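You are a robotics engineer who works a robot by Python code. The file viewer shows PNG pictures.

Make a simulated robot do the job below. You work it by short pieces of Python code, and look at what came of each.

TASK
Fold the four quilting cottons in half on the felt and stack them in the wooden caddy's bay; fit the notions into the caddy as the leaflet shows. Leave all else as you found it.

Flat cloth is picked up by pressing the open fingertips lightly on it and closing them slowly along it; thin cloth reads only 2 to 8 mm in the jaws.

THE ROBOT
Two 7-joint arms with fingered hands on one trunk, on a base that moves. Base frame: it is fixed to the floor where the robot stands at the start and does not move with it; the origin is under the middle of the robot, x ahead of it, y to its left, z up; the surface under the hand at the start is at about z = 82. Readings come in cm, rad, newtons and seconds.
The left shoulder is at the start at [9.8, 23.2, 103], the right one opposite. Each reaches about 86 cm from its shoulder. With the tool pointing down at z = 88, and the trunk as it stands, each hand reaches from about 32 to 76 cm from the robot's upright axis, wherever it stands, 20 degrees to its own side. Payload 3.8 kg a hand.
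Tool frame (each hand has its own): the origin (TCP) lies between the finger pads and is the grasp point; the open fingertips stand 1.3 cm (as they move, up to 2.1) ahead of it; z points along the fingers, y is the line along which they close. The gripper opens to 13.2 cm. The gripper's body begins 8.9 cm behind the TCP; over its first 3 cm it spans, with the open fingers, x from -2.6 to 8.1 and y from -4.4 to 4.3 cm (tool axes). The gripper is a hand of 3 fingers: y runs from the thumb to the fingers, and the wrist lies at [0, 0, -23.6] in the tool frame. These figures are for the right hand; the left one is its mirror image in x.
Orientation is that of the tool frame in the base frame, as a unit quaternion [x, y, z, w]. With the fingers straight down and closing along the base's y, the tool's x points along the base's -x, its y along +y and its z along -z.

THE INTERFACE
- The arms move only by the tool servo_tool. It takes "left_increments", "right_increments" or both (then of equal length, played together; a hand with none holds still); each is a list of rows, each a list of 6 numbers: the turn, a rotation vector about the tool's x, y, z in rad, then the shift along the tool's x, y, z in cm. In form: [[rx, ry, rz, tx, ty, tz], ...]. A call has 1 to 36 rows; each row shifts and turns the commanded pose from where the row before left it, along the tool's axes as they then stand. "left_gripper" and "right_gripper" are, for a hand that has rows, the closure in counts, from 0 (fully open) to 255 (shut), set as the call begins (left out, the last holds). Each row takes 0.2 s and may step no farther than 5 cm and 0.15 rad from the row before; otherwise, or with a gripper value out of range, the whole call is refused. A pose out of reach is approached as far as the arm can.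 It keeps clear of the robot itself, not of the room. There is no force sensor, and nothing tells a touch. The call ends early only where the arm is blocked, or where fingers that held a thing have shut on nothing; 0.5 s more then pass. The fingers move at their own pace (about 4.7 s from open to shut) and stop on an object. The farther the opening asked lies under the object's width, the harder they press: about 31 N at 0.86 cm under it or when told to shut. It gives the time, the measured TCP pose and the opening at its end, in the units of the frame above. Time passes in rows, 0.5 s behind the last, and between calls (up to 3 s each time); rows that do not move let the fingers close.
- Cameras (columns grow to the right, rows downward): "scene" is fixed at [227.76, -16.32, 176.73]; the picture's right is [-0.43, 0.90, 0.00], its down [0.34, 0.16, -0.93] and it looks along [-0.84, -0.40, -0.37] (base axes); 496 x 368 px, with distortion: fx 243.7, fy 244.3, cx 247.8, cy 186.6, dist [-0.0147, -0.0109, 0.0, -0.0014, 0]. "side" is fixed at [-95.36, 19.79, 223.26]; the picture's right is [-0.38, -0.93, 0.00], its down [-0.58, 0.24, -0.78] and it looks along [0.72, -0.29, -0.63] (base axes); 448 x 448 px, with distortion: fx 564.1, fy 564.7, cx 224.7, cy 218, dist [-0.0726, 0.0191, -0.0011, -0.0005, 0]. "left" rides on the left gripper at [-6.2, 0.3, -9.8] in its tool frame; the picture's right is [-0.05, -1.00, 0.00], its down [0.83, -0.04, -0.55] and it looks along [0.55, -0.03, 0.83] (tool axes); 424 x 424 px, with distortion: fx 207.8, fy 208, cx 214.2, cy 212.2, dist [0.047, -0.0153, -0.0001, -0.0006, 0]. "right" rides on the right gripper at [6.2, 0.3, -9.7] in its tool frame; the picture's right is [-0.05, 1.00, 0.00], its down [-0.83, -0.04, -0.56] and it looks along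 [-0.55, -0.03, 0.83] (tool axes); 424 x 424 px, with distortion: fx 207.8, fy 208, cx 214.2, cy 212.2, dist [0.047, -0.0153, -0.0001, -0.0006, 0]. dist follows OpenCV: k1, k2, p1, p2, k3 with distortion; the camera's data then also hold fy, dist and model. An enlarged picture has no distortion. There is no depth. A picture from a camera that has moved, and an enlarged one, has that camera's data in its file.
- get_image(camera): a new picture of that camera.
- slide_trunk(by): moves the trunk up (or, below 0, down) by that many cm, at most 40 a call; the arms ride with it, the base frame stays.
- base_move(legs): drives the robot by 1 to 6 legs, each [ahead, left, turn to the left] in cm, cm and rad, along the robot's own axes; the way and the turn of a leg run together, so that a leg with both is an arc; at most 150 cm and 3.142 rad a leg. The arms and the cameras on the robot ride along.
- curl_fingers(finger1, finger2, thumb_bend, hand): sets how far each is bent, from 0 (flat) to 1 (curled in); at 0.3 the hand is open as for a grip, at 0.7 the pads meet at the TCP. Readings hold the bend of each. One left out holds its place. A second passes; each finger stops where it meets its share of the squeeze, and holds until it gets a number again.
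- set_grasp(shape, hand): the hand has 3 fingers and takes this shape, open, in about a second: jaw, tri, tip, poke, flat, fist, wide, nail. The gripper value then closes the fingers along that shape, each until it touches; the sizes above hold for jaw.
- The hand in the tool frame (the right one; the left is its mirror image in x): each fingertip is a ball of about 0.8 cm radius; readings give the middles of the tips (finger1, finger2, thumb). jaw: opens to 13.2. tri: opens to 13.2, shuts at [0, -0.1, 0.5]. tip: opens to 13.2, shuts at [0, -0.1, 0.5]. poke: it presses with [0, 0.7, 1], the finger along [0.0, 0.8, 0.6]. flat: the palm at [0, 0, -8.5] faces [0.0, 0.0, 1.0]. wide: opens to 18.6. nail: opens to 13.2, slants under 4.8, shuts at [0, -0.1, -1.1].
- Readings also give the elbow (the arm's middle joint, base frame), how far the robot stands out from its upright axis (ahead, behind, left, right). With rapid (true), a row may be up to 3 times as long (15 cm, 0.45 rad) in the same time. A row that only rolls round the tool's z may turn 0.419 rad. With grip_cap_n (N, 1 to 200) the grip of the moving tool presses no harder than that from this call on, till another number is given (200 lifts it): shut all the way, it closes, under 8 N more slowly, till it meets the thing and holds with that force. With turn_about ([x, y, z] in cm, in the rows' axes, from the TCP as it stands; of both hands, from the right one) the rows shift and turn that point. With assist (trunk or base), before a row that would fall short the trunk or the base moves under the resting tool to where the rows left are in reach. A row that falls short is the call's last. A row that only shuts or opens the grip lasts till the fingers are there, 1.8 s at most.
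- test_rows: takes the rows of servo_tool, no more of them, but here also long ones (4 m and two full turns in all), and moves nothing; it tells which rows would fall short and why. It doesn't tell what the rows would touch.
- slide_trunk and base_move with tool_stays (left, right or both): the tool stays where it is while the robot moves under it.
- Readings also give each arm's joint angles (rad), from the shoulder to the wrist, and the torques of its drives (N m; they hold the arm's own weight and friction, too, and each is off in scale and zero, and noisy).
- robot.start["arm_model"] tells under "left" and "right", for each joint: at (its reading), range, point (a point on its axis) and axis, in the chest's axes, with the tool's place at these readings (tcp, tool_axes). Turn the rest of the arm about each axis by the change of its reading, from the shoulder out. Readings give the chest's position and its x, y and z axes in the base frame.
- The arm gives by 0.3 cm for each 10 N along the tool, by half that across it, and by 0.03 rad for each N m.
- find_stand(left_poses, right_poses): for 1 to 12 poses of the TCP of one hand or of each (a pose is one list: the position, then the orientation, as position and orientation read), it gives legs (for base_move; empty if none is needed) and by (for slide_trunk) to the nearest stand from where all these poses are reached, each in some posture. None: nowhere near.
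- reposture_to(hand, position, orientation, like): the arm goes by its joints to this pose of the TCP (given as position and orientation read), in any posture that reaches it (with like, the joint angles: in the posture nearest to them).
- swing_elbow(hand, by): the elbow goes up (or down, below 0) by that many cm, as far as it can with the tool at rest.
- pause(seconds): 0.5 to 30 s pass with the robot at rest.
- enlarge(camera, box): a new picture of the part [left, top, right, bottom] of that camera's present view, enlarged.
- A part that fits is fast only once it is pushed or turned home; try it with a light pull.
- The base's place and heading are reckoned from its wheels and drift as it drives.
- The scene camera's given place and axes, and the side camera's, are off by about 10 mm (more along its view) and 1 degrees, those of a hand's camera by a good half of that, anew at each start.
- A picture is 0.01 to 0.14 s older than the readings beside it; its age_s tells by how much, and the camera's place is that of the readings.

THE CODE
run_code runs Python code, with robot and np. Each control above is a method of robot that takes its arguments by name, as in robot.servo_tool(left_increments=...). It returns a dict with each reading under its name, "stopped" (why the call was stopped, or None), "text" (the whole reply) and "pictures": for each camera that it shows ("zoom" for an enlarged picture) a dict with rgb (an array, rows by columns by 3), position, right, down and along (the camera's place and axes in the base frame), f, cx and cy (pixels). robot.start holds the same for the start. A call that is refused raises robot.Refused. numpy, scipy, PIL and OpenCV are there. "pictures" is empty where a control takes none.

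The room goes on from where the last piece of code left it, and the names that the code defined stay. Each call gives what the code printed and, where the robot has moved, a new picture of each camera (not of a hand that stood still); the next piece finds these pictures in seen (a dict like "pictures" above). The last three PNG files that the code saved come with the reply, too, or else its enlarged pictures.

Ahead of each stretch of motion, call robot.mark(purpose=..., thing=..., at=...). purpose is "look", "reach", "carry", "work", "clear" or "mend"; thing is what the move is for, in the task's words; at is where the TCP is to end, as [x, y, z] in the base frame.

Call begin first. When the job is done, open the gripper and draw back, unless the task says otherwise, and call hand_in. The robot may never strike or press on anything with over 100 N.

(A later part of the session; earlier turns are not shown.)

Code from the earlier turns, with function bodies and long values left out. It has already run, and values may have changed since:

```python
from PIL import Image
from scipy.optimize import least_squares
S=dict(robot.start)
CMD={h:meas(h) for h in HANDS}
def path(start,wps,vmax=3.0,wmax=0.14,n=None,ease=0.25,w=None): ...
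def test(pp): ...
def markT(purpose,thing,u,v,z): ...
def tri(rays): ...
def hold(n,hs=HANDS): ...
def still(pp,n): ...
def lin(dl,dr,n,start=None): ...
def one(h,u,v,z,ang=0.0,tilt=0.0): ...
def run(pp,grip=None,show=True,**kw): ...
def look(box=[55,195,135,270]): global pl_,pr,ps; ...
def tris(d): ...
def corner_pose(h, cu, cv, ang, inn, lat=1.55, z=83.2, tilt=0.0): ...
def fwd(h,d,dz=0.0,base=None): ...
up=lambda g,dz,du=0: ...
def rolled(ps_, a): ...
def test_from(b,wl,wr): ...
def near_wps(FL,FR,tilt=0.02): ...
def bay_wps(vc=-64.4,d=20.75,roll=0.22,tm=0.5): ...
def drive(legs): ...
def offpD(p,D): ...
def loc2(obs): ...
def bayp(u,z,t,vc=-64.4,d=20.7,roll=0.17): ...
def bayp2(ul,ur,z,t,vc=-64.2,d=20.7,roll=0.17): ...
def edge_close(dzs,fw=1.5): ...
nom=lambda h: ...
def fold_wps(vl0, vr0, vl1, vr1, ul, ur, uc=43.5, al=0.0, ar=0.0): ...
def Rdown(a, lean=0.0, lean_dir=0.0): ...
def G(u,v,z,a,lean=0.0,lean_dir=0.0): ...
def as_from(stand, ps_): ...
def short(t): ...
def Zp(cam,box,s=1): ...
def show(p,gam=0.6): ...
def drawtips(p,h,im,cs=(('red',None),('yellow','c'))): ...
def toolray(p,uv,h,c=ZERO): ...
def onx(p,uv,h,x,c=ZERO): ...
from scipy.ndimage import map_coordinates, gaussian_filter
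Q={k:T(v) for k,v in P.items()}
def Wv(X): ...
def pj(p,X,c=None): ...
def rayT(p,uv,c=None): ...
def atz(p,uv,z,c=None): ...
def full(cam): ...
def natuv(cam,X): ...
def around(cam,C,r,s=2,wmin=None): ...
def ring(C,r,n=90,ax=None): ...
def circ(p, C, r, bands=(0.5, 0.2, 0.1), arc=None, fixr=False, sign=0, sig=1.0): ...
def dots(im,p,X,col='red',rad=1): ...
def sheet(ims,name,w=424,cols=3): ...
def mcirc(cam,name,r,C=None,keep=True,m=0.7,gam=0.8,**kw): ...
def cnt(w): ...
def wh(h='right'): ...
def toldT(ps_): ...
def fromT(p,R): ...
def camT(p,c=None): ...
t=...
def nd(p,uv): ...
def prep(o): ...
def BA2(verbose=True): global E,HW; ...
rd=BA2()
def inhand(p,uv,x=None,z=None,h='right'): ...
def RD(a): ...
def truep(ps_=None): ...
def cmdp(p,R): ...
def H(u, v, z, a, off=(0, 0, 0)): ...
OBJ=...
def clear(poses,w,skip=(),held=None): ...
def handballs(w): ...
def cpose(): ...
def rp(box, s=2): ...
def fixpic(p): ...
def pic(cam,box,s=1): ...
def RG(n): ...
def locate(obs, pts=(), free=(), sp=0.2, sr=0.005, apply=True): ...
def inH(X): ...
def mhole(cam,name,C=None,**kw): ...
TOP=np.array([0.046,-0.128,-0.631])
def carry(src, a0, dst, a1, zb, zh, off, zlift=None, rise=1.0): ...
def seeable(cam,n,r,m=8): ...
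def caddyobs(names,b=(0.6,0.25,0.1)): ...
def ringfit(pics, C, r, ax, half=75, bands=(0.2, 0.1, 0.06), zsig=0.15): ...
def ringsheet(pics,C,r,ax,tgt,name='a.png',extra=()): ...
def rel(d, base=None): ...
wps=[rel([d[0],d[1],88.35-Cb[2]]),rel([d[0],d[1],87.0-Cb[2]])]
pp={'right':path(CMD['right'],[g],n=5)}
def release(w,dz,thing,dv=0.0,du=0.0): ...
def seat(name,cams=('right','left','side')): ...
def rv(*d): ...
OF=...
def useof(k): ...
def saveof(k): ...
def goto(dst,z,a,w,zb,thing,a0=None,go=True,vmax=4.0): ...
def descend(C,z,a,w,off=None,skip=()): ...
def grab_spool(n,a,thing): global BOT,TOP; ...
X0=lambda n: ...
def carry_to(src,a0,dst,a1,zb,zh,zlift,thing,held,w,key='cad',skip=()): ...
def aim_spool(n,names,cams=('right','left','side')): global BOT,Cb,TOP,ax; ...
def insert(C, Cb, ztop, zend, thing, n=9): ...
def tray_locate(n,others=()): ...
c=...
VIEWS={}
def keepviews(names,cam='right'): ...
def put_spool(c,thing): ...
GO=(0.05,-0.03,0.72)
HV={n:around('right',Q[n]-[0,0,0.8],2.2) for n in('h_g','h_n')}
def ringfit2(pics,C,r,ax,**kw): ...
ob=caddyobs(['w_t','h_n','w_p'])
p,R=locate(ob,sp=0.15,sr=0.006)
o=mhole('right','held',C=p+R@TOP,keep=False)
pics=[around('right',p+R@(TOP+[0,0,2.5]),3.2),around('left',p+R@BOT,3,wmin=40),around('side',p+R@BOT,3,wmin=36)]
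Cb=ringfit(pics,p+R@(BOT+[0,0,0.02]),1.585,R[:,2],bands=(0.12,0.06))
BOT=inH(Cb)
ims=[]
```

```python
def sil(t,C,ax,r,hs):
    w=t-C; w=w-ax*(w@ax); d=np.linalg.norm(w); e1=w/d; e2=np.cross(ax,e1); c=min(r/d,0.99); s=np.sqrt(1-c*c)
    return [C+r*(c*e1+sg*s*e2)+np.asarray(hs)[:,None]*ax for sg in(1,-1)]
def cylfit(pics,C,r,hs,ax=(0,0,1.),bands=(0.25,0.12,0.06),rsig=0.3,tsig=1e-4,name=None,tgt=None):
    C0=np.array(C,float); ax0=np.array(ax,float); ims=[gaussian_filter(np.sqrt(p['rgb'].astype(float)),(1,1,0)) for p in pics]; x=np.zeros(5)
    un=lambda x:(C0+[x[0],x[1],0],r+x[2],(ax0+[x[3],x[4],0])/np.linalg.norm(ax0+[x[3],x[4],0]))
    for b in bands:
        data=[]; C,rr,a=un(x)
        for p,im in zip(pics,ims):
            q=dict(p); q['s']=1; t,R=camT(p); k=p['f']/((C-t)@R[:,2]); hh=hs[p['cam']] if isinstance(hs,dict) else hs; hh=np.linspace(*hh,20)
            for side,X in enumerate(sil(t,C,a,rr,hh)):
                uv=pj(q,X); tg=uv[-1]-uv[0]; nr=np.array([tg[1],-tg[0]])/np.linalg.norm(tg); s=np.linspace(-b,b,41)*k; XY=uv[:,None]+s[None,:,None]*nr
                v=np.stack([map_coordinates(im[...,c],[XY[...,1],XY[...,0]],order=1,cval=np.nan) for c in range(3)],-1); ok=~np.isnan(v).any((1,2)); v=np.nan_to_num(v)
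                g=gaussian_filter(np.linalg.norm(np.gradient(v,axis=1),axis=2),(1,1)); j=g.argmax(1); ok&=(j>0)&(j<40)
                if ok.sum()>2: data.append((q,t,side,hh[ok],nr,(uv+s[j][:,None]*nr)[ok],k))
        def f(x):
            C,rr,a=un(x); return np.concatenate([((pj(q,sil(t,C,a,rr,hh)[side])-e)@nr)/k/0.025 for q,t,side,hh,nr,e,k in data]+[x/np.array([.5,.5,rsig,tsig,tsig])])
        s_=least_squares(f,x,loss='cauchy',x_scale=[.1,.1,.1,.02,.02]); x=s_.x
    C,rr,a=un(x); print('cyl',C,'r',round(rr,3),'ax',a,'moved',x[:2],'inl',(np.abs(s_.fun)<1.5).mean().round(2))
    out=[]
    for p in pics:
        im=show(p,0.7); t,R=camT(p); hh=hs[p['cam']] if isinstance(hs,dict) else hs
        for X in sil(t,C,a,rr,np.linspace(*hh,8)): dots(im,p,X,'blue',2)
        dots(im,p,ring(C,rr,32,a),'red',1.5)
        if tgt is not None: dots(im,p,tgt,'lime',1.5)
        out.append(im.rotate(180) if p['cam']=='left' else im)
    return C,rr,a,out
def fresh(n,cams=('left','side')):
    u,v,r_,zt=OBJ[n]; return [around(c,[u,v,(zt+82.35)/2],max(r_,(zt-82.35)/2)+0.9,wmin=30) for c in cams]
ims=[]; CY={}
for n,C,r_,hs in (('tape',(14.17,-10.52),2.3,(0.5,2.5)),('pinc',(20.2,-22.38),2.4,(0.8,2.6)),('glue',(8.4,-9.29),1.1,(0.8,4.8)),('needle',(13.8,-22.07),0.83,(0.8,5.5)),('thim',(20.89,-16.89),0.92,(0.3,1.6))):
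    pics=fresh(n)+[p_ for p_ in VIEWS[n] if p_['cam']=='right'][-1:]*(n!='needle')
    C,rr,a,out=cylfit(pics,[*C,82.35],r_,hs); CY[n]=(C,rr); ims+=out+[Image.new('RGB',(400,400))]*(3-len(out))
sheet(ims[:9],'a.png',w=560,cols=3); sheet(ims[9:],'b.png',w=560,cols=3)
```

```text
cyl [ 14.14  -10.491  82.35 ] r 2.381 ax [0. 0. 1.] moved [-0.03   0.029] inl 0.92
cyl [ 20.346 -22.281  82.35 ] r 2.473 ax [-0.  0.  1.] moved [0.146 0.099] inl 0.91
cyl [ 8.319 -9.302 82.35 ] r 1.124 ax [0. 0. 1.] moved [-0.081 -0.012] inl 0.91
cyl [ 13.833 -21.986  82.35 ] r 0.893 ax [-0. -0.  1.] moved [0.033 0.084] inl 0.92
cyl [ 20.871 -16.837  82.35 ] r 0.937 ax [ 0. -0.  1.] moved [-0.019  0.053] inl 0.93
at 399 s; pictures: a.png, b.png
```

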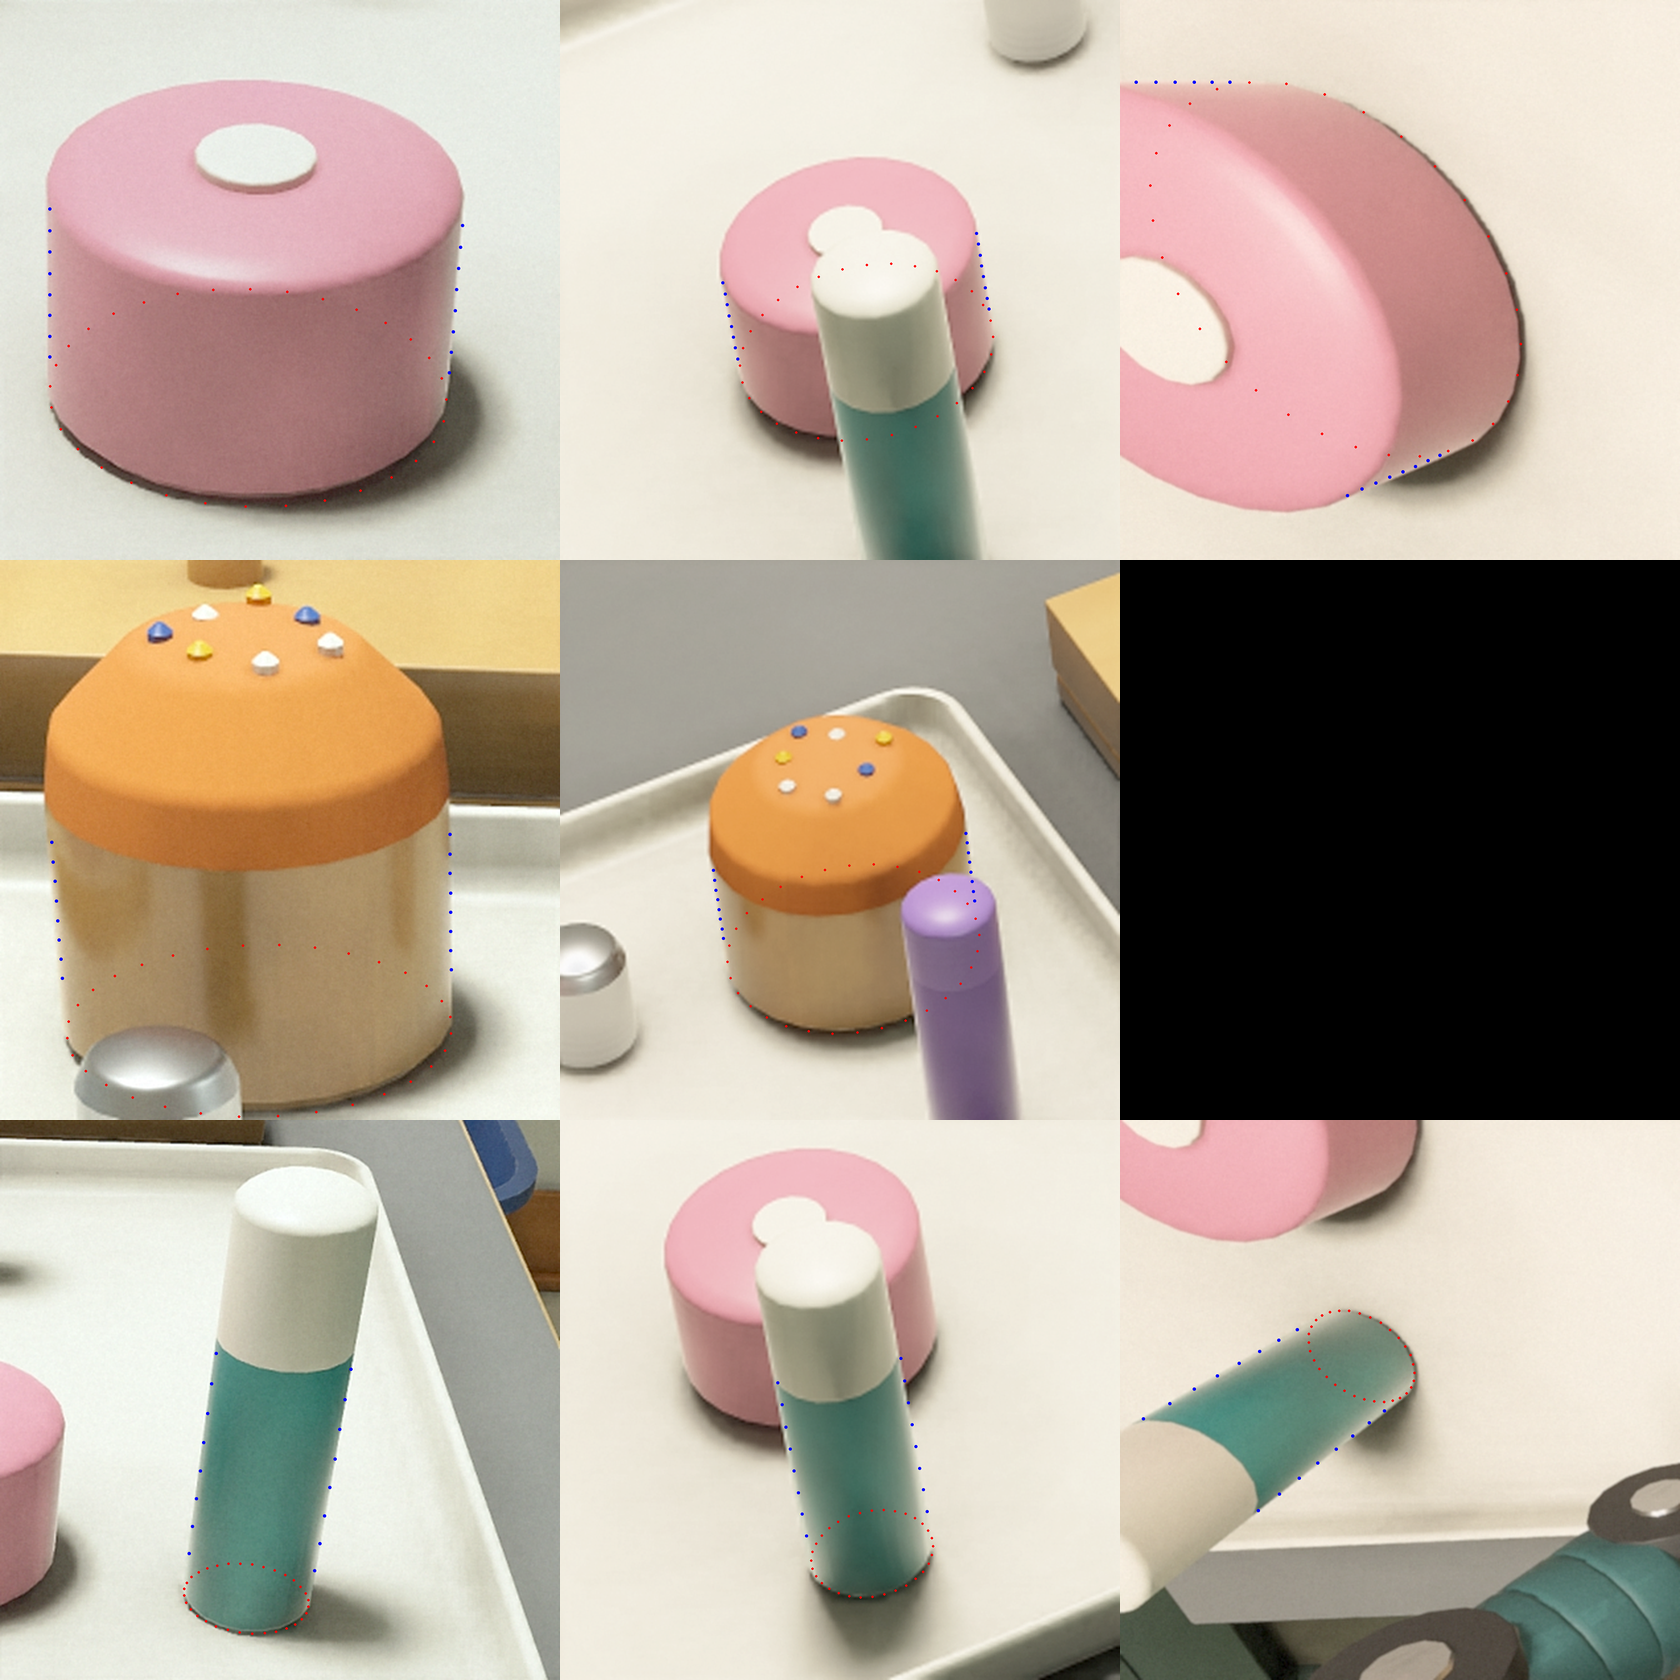

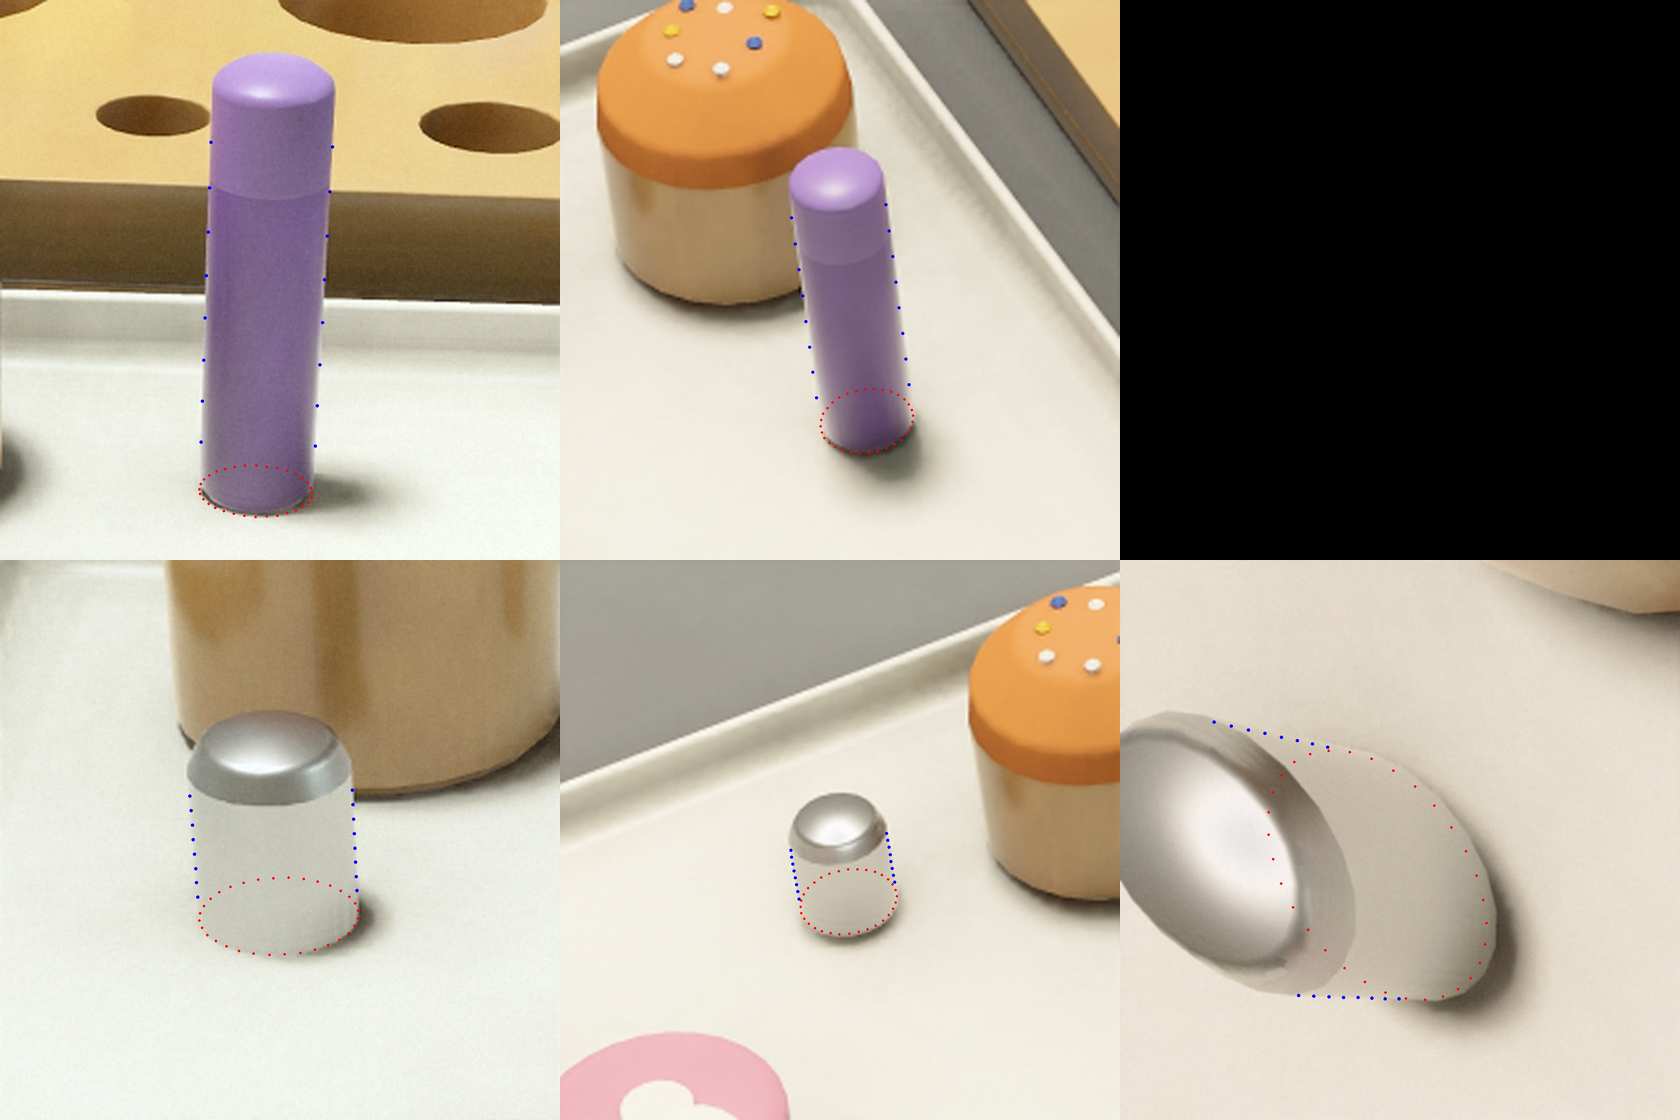

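```python
for n,(C,rr) in CY.items(): OBJ[n][:3]=[C[0],C[1],rr]
OBJ['tape'][3]=85.4; OBJ['pinc'][3]=86.9
saveof('cadr')
for a in (210,225,240,255,270): print('tape pick',a,clear([H(*OBJ['tape'][:2],z,a,GO) for z in (84.8,86,88)],6.5,skip=('tape',)))
for a in (180,200,210,220,230): print('tape put',a,clear([H(*Q['w_t'][:2],z,a,GO) for z in (85.45,86.5,88)],5.7,skip=('deck',)))
for a in (195,210,225,240,255): print('pinc pick',a,clear([H(*OBJ['pinc'][:2],z,a,GO) for z in (85.15,86,88)],6.6,skip=('pinc','tape')))
OBJ['in_t']=[*Q['w_t'][:2],2.38,85.85]
for a in (180,200,210,220): print('pinc put',a,clear([H(*Q['w_p'][:2],z,a,GO) for z in (85.55,86.5,88)],5.9,skip=('deck',)))
OBJ['in_p']=[*Q['w_p'][:2],2.47,87.4]
for a in (200,225,240): print('glue put',a,clear([H(*Q['h_g'][:2],z,a,GO) for z in (86.2,87,88)],3.2,skip=('deck','pinc')))
OBJ['in_g']=[*Q['h_g'][:2],1.13,90.5]
for a in (225,240,255,270): print('needle put',a,clear([H(*Q['h_n'][:2],z,a,GO) for z in (86.2,87,88,90)],2.8,skip=('deck','pinc')))
OBJ['in_n']=[*Q['h_n'][:2],0.9,89.4]
for a in (225,240,255,270): print('thim put',a,clear([H(*Q['tpeg'][:2],z,a,GO) for z in (85.8,87,88,90)],2.8,skip=('deck','pinc','tpeg')))
for n in('in_t','in_p','in_g','in_n'): del OBJ[n]
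```

```text
tape pick 210 {'glue': 0.32, 'tray': 1.47, 'needle': 6.45, 'thim': 7.29}
tape pick 225 {'tray': 1.47, 'glue': 1.72, 'needle': 5.02, 'thim': 7.34}
tape pick 240 {'tray': 1.47, 'glue': 2.88, 'needle': 4.02, 'thim': 6.29}
tape pick 255 {'tray': 1.47, 'needle': 3.82, 'glue': 3.91, 'thim': 5.23}
tape pick 270 {'tray': 1.47, 'thim': 3.99, 'needle': 4.06, 'glue': 4.57}
tape put 180 {'on_g': 2.76, 'on_y': 3.1, 'on_r': 4.43, 'on_b': 5.63}
tape put 200 {'on_y': 1.36, 'on_g': 1.68, 'tpeg': 4.35, 'on_r': 4.47}
tape put 210 {'on_y': 0.48, 'on_g': 1.73, 'tpeg': 3.53, 'on_r': 3.83}
tape put 220 {'on_y': -0.24, 'on_g': 1.91, 'tpeg': 2.68, 'on_r': 3.15}
tape put 230 {'on_y': -0.71, 'on_g': 1.76, 'tpeg': 1.84, 'on_r': 2.3}
pinc pick 195 {'needle': -0.76, 'tray': 1.82, 'deck': 3.61, 'thim': 3.87}
pinc pick 210 {'needle': 0.31, 'tray': 1.82, 'deck': 2.7, 'thim': 2.82}
pinc pick 225 {'needle': 1.58, 'thim': 1.73, 'tray': 1.82, 'deck': 2.12}
pinc pick 240 {'thim': 0.68, 'deck': 1.76, 'tray': 1.82, 'needle': 2.9}
pinc pick 255 {'thim': -0.15, 'deck': 1.63, 'tray': 1.82, 'tpeg': 3.41}
pinc put 180 {'in_t': 1.53, 'on_b': 3.08, 'on_y': 3.9, 'on_g': 4.51}
pinc put 200 {'on_b': 1.3, 'in_t': 1.91, 'on_g': 4.34, 'on_y': 6.04}
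pinc put 210 {'on_b': 0.43, 'in_t': 2.47, 'on_g': 3.69, 'wall': 5.62}
pinc put 220 {'on_b': -0.2, 'on_g': 2.99, 'in_t': 3.21, 'wall': 5.06}
glue put 200 {'in_p': 2.46, 'tray': 4.07, 'needle': 6.25, 'tpeg': 7.03}
glue put 225 {'in_p': 1.04, 'tray': 3.41, 'needle': 4.48, 'on_b': 6.69}
glue put 240 {'in_p': 0.31, 'tray': 3.2, 'needle': 4.11, 'on_b': 6.34}
needle put 225 {'in_g': 0.62, 'in_p': 1.67, 'tpeg': 3.04, 'tray': 3.53}
needle put 240 {'in_g': 1.67, 'in_p': 1.75, 'in_t': 3.24, 'tray': 3.31}
needle put 255 {'in_p': 1.46, 'in_g': 2.57, 'in_t': 2.59, 'tray': 3.19}
needle put 270 {'in_p': 1.46, 'in_t': 2.26, 'tray': 3.16, 'in_g': 3.25}
thim put 225 {'in_t': 1.04, 'in_n': 1.05, 'tray': 3.27, 'in_p': 5.53}
thim put 240 {'in_t': 1.02, 'in_n': 2.03, 'tray': 3.02, 'in_p': 5.52}
thim put 255 {'in_t': 1.23, 'in_n': 2.81, 'tray': 2.88, 'in_p': 5.86}
thim put 270 {'in_t': 1.07, 'tray': 2.84, 'in_n': 3.48, 'in_p': 6.54}
at 399 s; pictures: none, as the robot has not moved
```

```python
o=mcirc('left','tape',0.69,m=2.4,bands=(0.2,0.08),keep=False); assert np.linalg.norm(o['C']-Q['tape'])<0.4
OF['trayt']=[np.array([-0.03,0.12,0.07]),rv(0.45,0.0,-0.08)]; useof('trayt'); GO=(0.05,-0.08,0.72)
r=goto(Q['tape'],87.8,235,6.6,92.3,'tape measure')
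ob=[mcirc('right','tape',0.69,m=2.4,bands=(0.4,0.1),keep=False)]
HJ=None
pics=fresh('tape')
C,rr,a,out=cylfit(pics,CY['tape'][0],2.38,(0.5,2.3),rsig=0.005)
sheet([ob[0]['im']]+out,'a.png',w=600)
show(pic('right',[0,0,424,424],2),0.8).save('b.png')
```

```text
left tape [ 14.164 -10.57   85.528] r 0.693 inl 0.98
13 {'needle': 1.31, 'on_r': 1.56, 'on_y': 1.86, 'tape': 2.17} every row is in reach
right at [ 14.071 -10.665  88.44 ] err [-0.048  0.008 -0.01 ] rot [-0.054 -0.047 -0.012] w 6.46 tips [[1.16, 3.99, 0.55], [-1.22, 3.98, 0.53], [-0.02, -4.09, 0.46]] 
   q [2.269, 0.675, -1.279, 1.658, -1.358, 1.656, 0.536] tq [14.38, 3.89, 7.06, -0.32, 0.04, -0.03, 0.04]
right tape [ 14.156 -10.485  85.528] r 0.693 inl 1.0
cyl [ 14.158 -10.486  82.35 ] r 2.377 ax [ 0. -0.  1.] moved [0.018 0.006] inl 1.0
at 402 s; pictures: scene, right, side, a.png, b.png
```

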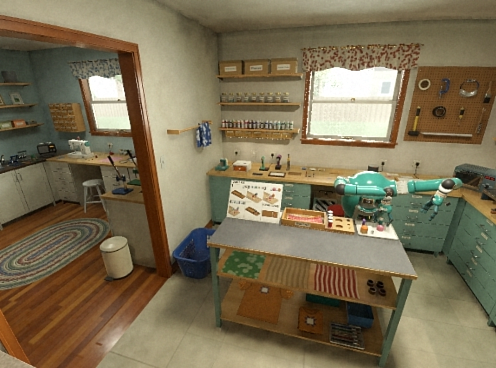

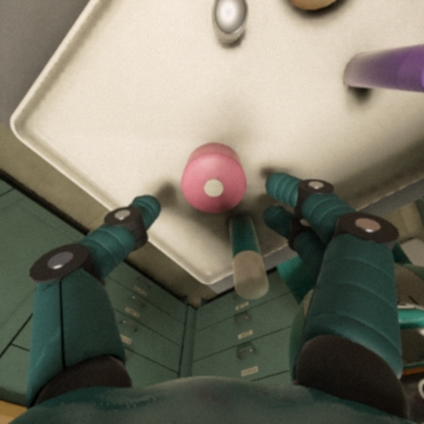

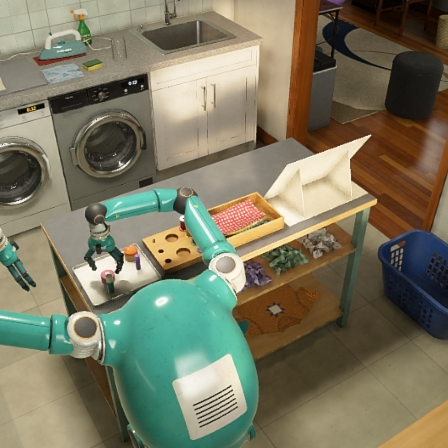

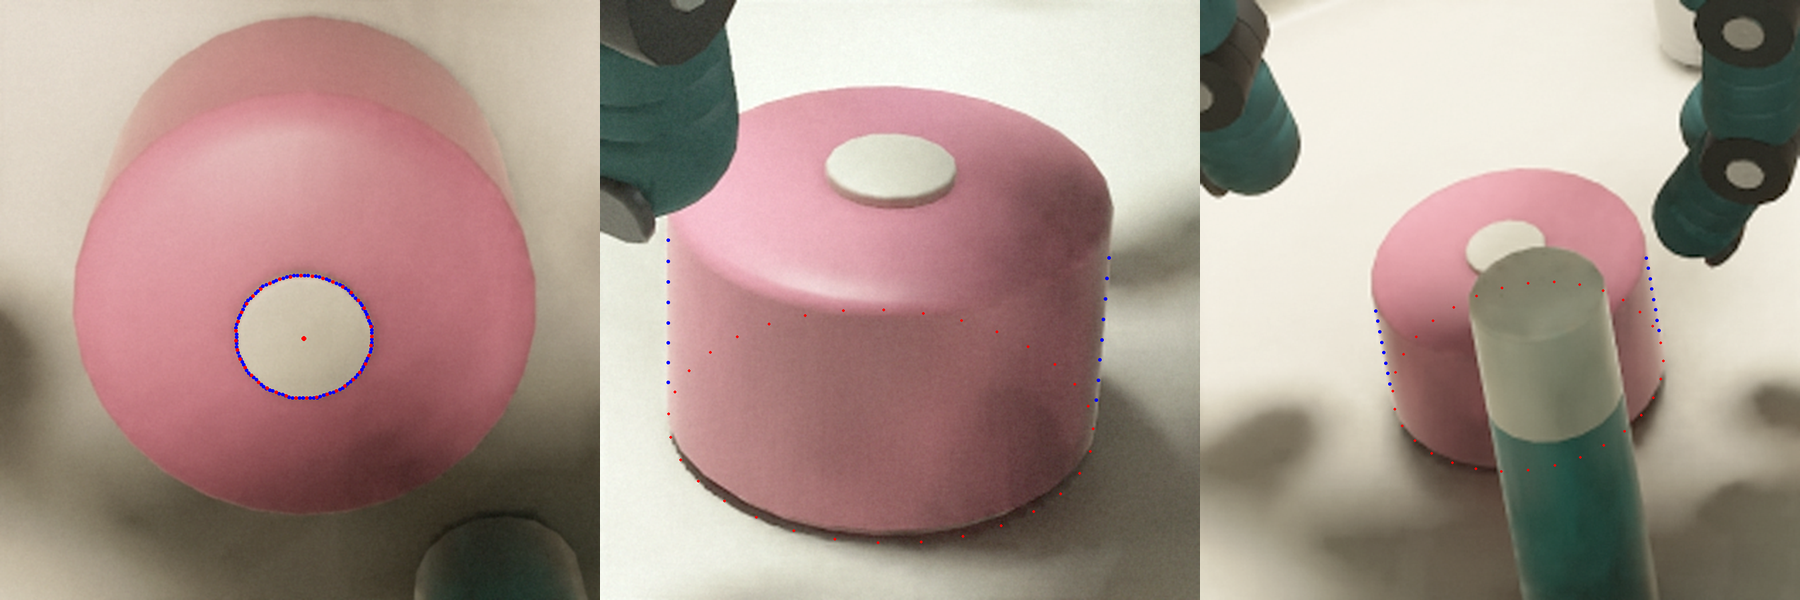

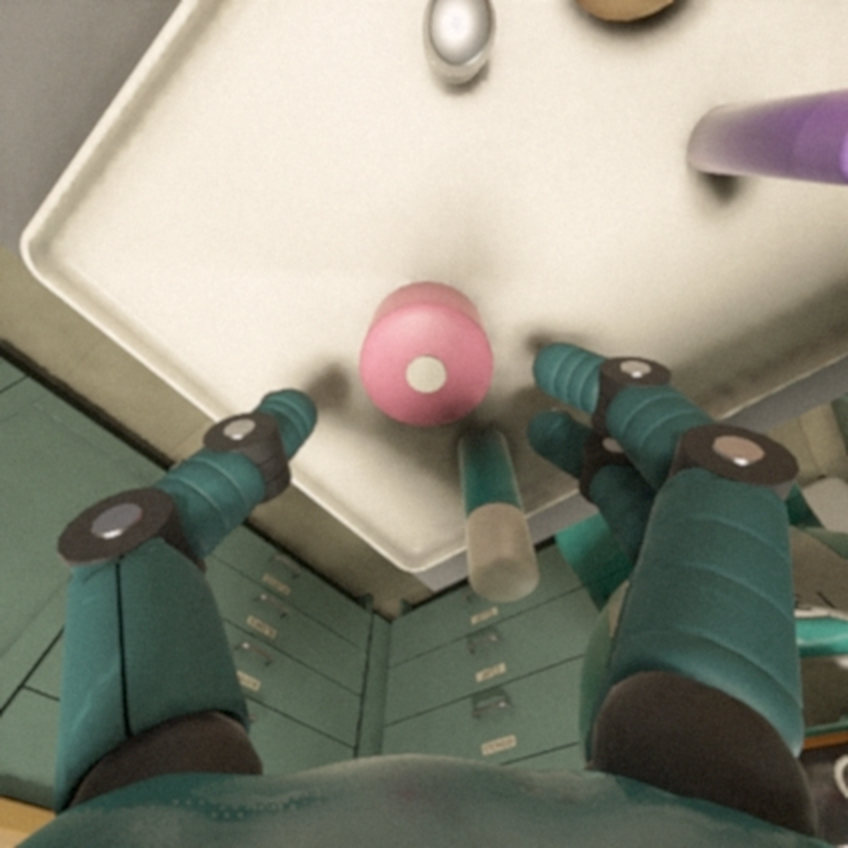

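```python
locate(ob,sp=0.08); Ct=np.array([14.16,-10.5])
markT('reach','tape measure',*Ct,85.5); descend(Ct,84.78,235,6.5)
def button(C): return mcirc('right','tape',0.69,C=C,m=2.4,bands=(0.3,0.1,0.05),keep=False)
o=button(Q['tape']); X=inH(o['C']); print('in hand',X); assert o['inl']>0.8 and np.linalg.norm(X[:2]-GO[:2])<0.2
run(hold(1,['right']),grip=255,grip_cap_n=8); assert 4.1<S['right_grip_width']<4.9
o=button(Q['tape']); TOP=inH(o['C']); BOT=inH([*(o['C'][:2]*0.7+0.3*Ct),82.33]); print('held',TOP,BOT); del OBJ['tape']; OBJ['pinc'][3]=87.6
saveof('trayt')
OF['cad195']=[np.array([-0.08,-0.03,0.1]),rv(-0.1,-0.4,-0.2)]
src,dst=Ct,Q['w_t'][:2]
w0=[H(*src,86.0,235,BOT),H(*(src+0.2*(dst-src)),89.8,230,BOT),H(*(src+0.45*(dst-src)),90.2,217,BOT)]
useof('cad195'); wps=w0+[H(*(src+0.86*(dst-src)),88.2,198,BOT),H(*dst,85.3,195,BOT)]
pp={'right':path(CMD['right'],wps,vmax=3.5,ease=0.22)}; c=clear(pp['right'][2:],4.5,skip=('tray',),held=(2.5,BOT[2])); t=short(test(pp)); print(len(pp['right']),c,t)
assert min(c.values())>0.4 and 'every row' in t
markT('carry','tape measure',*dst,86.3); r=run(pp)
ob=caddyobs(['w_p','h_n','h_g','d_r','d_y'])
for n in('on_r','on_y','on_g'):
    if seeable('right',n,1.0):
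        o=mhole('right',n,keep=False)
        if o['inl']>0.9: ob.append(o)
sheet([x['im'] for x in ob],'b.png'); show(pic('right',[0,0,424,424],2),0.8).save('c.png')
```

```text
off [-0.019  0.088  0.056] [ 0.431 -0.009 -0.081] sd [0.032 0.03  0.07 ] [('tape', 0.004)] {}
{'tape': 0.9, 'tray': 1.45, 'glue': 2.56, 'needle': 4.23}
right at [ 14.15  -10.618  85.43 ] err [ 0.056  0.018 -0.014] rot [-0.071 -0.059 -0.013] w 6.46 tips [[1.16, 3.99, 0.55], [-1.22, 3.98, 0.53], [-0.02, -4.09, 0.46]] 
   q [2.222, 0.667, -1.306, 1.679, -1.405, 1.614, 0.545] tq [15.39, 3.34, 6.67, 0.11, 0.02, 0.0, 0.15]
right tape [ 14.183 -10.531  85.528] r 0.695 inl 1.0
in hand [ 0.044 -0.029 -0.041]
right at [ 14.142 -10.606  85.46 ] err [0.046 0.028 0.016] rot [-0.046  0.053 -0.014] w 4.04 tips [[1.24, 2.88, 0.56], [-1.18, 2.89, 0.53], [-0.01, -2.93, 0.47]] 
   q [2.222, 0.667, -1.306, 1.679, -1.405, 1.614, 0.545] tq [14.68, 3.48, 6.95, -0.56, 0.1, 0.08, 0.1]
Traceback (most recent call last):
  File "code187", line 5, in <module>
    run(hold(1,['right']),grip=255,grip_cap_n=8); assert 4.1<S['right_grip_width']<4.9
                                                         ^^^^^^^^^^^^^^^^^^^^^^^^^^^^^
AssertionError
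at 405 s; pictures: scene, right, side, 1013_zoom.png, 1014_zoom.png
```

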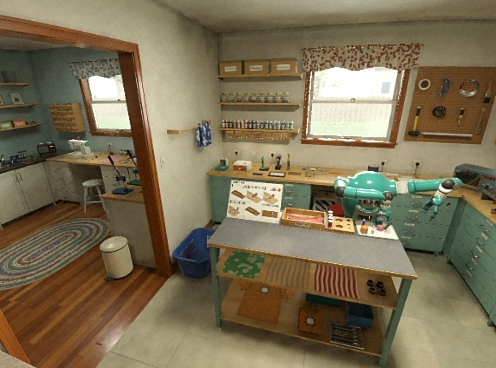

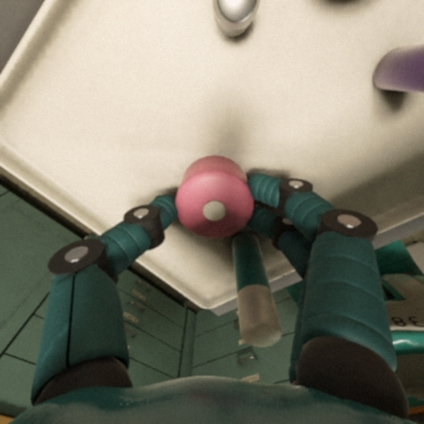

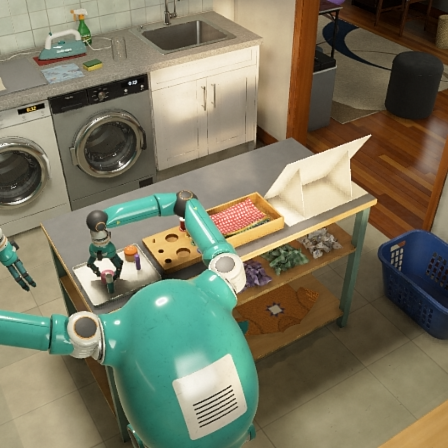

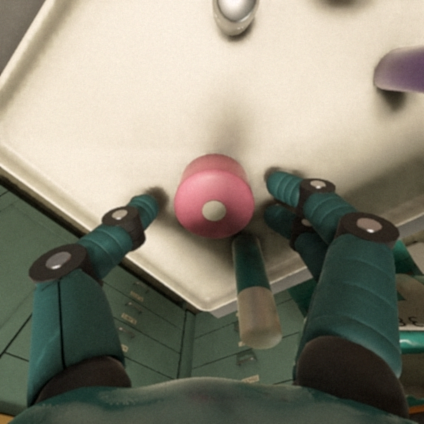

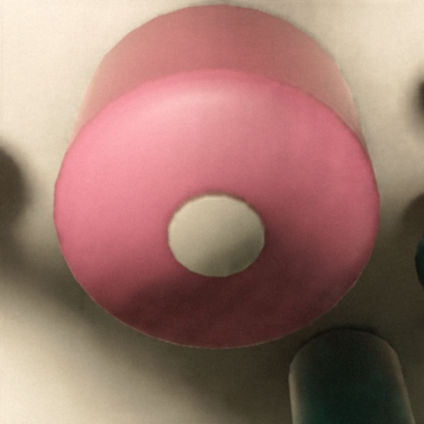

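```python
o=button(Q['tape']); TOP=inH(o['C']); print(TOP)
p,R=truep()
pics=[around('right',[*Ct,84.2],4.2),around('left',[*Ct,84.2],4.2,wmin=30),around('side',[*Ct,84.2],4.5,wmin=30)]
C,rr,a,out=cylfit(pics[1:],CY['tape'][0],2.38,(0.4,1.5),rsig=0.005,tsig=0.03)
ims=[]
for q in pics:
    im=show(q,0.6); dots(im,q,ring([*Ct,82.33],2.38,32),'red',1.5); dots(im,q,ring([*Ct,85.1],2.38,32),'blue',1.5); ims.append(im.rotate(180) if q['cam']=='left' else im)
ims[0].save('a.png'); ims[1].save('b.png'); ims[2].save('c.png')
```

```text
right tape [ 14.174 -10.5    85.528] r 0.699 inl 1.0
[ 0.031 -0.044 -0.011]
cyl [ 14.292 -10.582  82.35 ] r 2.557 ax [ 0.018 -0.062  0.998] moved [ 0.151 -0.091] inl 0.85
at 405 s; pictures: a.png, b.png, c.png
```

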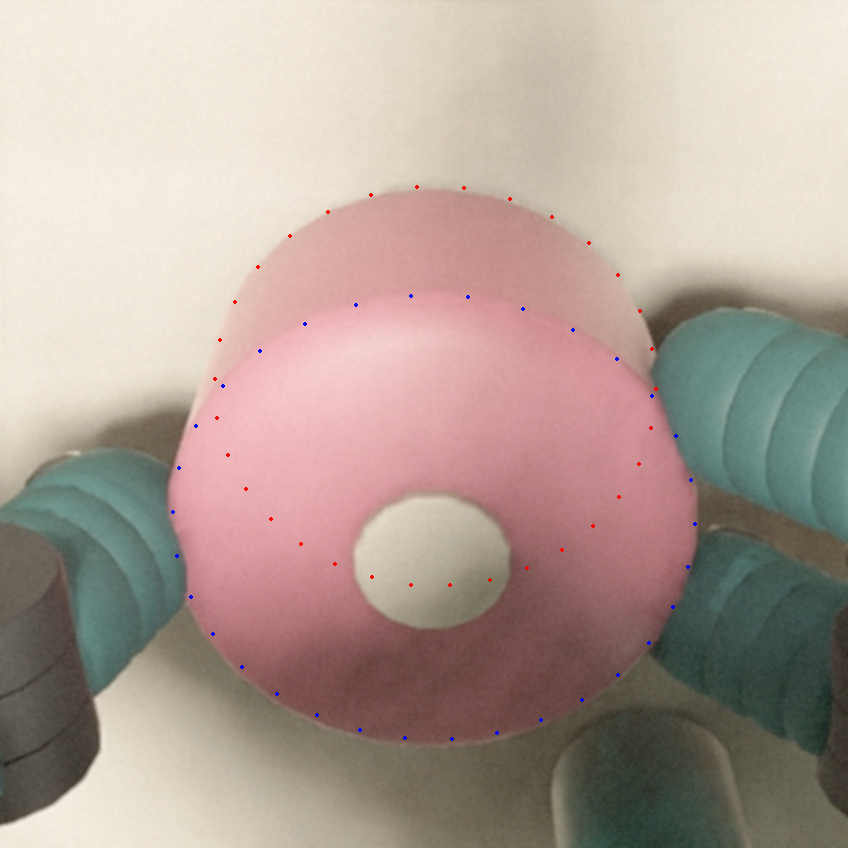

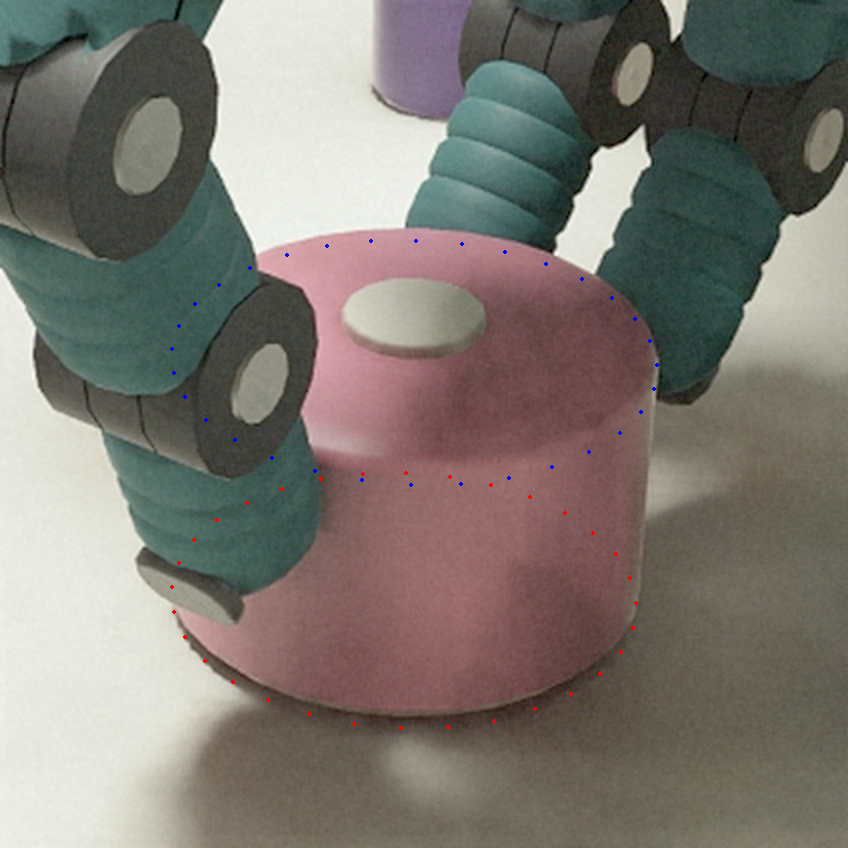

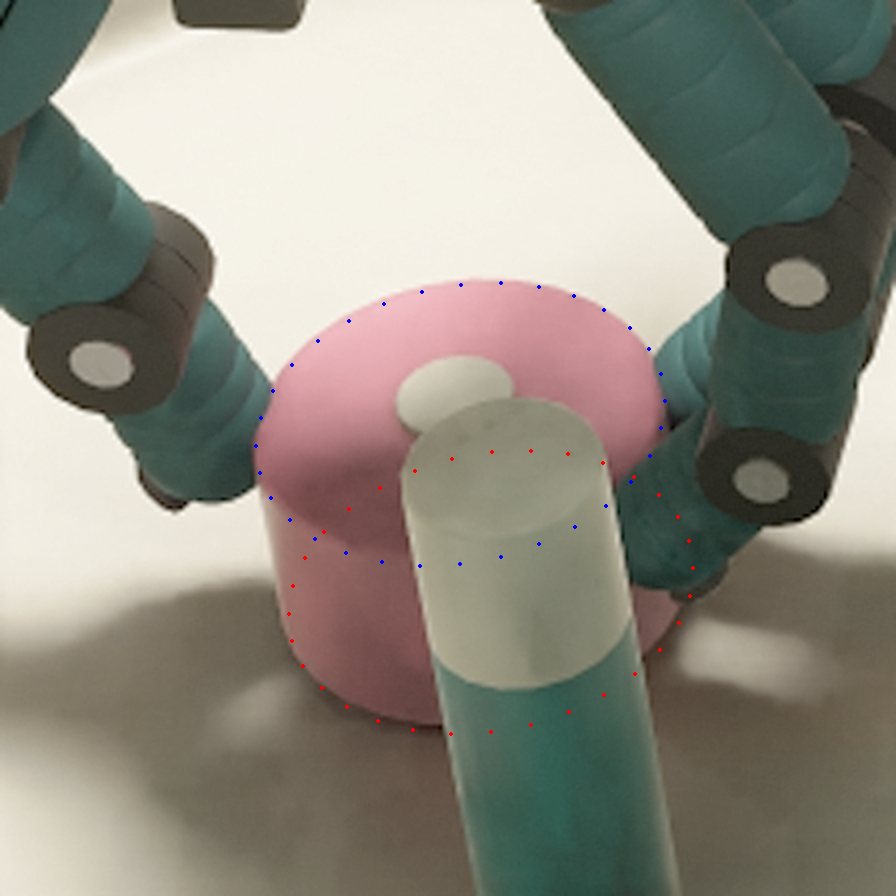

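```python
BOT=inH([*Ct,82.33]); print('held',TOP,BOT); del OBJ['tape']; OBJ['pinc'][3]=87.6
saveof('trayt')
OF['cad195']=[np.array([-0.08,-0.03,0.1]),rv(-0.1,-0.4,-0.2)]
src,dst=Ct,Q['w_t'][:2]
w0=[H(*src,86.0,235,BOT),H(*(src+0.2*(dst-src)),89.8,230,BOT),H(*(src+0.45*(dst-src)),90.3,217,BOT)]
useof('cad195'); wps=w0+[H(*(src+0.86*(dst-src)),88.2,198,BOT),H(*dst,85.3,195,BOT)]
pp={'right':path(CMD['right'],wps,vmax=3.3,ease=0.22)}; c=clear(pp['right'][2:],4.3,skip=('tray',),held=(2.5,BOT[2])); t=short(test(pp)); print(len(pp['right']),c,t)
assert min(c.values())>0.4 and 'every row' in t
markT('carry','tape measure',*dst,86.3); r=run(pp)
ob=caddyobs(['w_p','h_n','h_g'])
for n in('on_r','on_y','on_g'):
    if seeable('right',n,1.0):
        o=mhole('right',n,keep=False)
        if o['inl']>0.9: ob.append(o)
if ob: sheet([x['im'] for x in ob],'b.png')
show(pic('right',[0,0,424,424],2),0.8).save('c.png')
```

```text
held [ 0.031 -0.044 -0.011] [ 0.022 -0.039  3.186]
15 {'deck': 0.8, 'needle': 1.34, 'on_y': 1.95, 'tpeg': 2.28} every row is in reach
right at [ 20.531 -38.941  88.42 ] err [0.095 0.065 0.034] rot [-0.098 -0.095  0.305] w 4.04 tips [[1.24, 2.88, 0.56], [-1.24, 2.75, 0.54], [-0.01, -2.93, 0.47]] 
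   q [2.105, 1.365, -1.286, 1.749, -1.344, 1.66, 0.609] tq [11.81, 3.45, 6.86, -0.38, -0.06, -0.05, 0.14]
right w_p [ 10.93  -38.941  84.497] r 2.659 inl 0.51
right h_n [ 15.742 -32.215  84.498] r 1.027 inl 1.0
right h_g [ 10.067 -31.914  84.495] r 0.924 inl 0.35
right on_r [ 22.785 -45.815  89.55 ] r 0.409 inl 1.0
right on_y [ 17.987 -45.696  89.55 ] r 0.412 inl 1.0
at 408 s; pictures: scene, right, side, b.png, c.png
```

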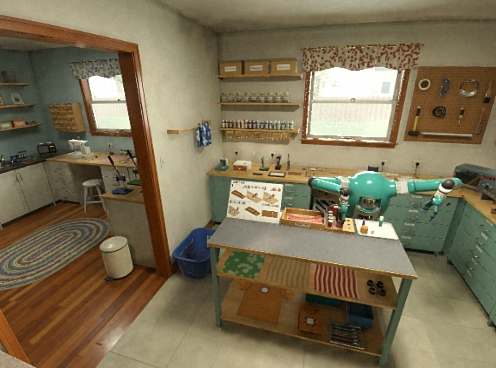

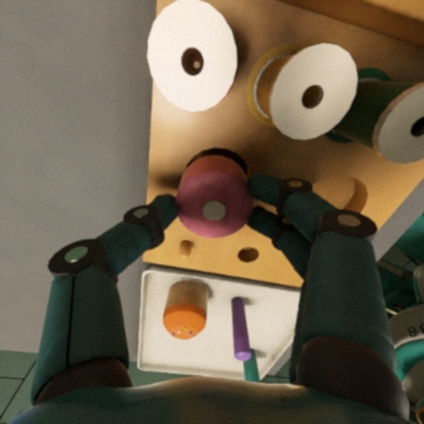

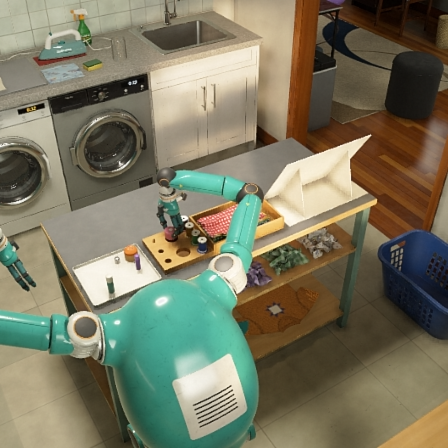

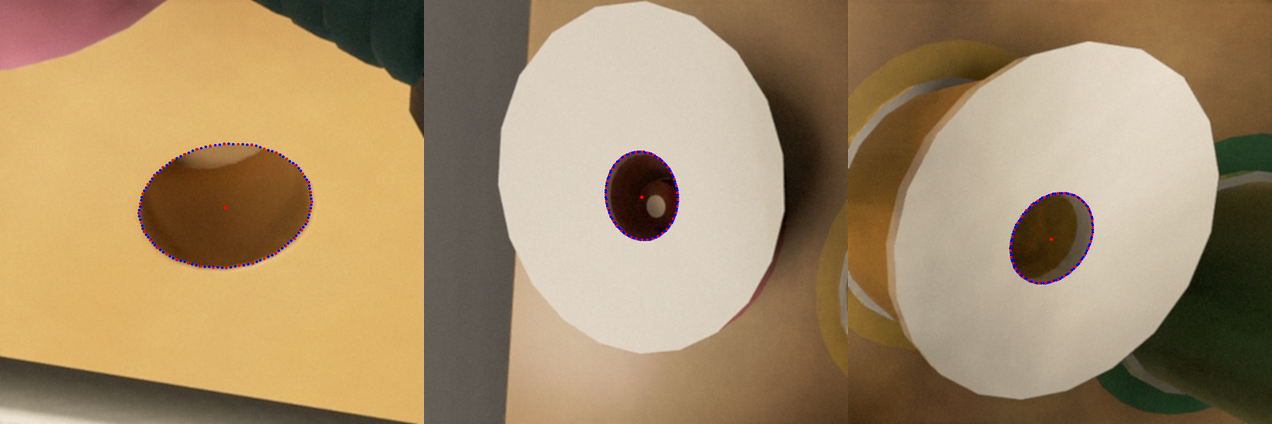

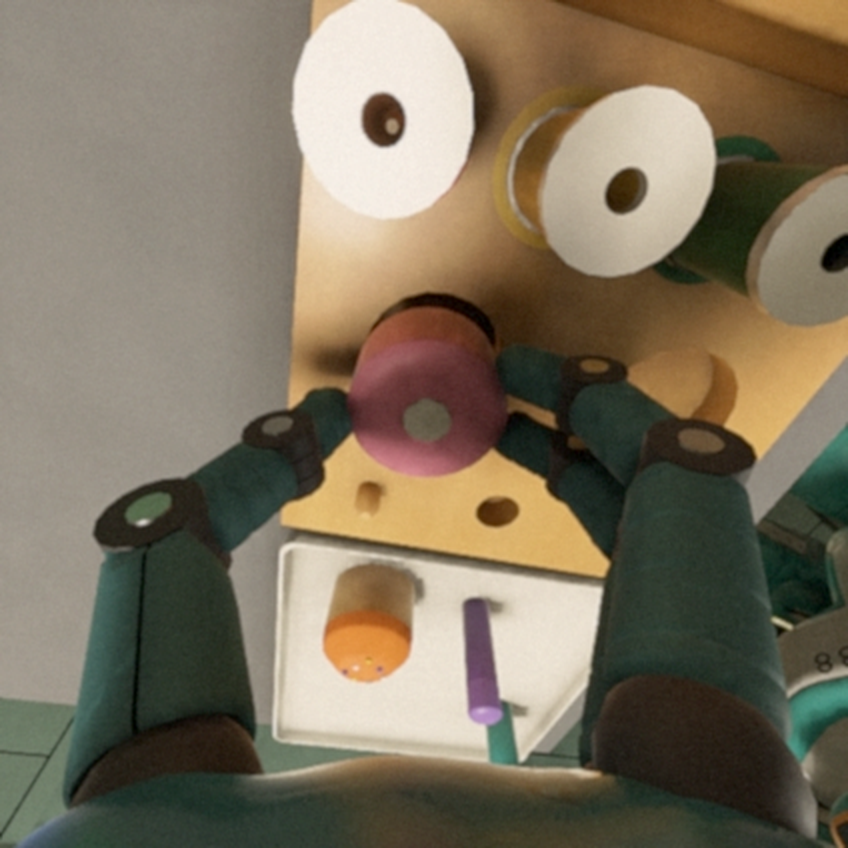

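```python
p,R=locate(ob,sp=0.2,sr=0.007)
o=button(p+R@TOP); print('top in hand',inH(o['C']),'was',TOP,'at',o['C'])
Cb=p+R@BOT; ax=(p+R@TOP-Cb)/np.linalg.norm(TOP-BOT); print('foot',Cb,'axis',ax,'well',Q['w_t'])
pics=[around('right',Cb+[0,0,0.5],3.6),around('left',Cb+[0,0,0.5],3.8,wmin=30),around('side',Cb+[0,0,0.5],3.8,wmin=30)]
C,rr,a,out=cylfit(pics,Cb,2.38,{'right':(0.3,1.2),'left':(0.25,1.5),'side':(0.25,1.5)},ax=ax,rsig=0.001,bands=(0.15,0.08,0.05),tgt=ring(Q['w_t'],2.52,32))
sheet(out,'a.png',w=620); print('miss',C[:2]-Q['w_t'][:2])
```

```text
off [-0.065  0.073  0.056] [-0.124 -0.458 -0.246] sd [0.014 0.011 0.033] [('h_n', 0.009), ('on_r', 0.003), ('on_y', 0.003)] {}
right tape [ 20.537 -38.896  88.487] r 0.706 inl 0.88
top in hand [ 0.046 -0.061 -0.011] was [ 0.031 -0.044 -0.011] at [ 20.537 -38.896  88.487]
foot [ 20.517 -38.886  85.289] axis [-0. -0.  1.] well [ 20.389 -39.029  84.497]
cyl [ 20.557 -38.903  85.289] r 2.399 ax [-0. -0.  1.] moved [ 0.04  -0.016] inl 0.94
miss [0.168 0.126]
at 408 s; pictures: a.png
```

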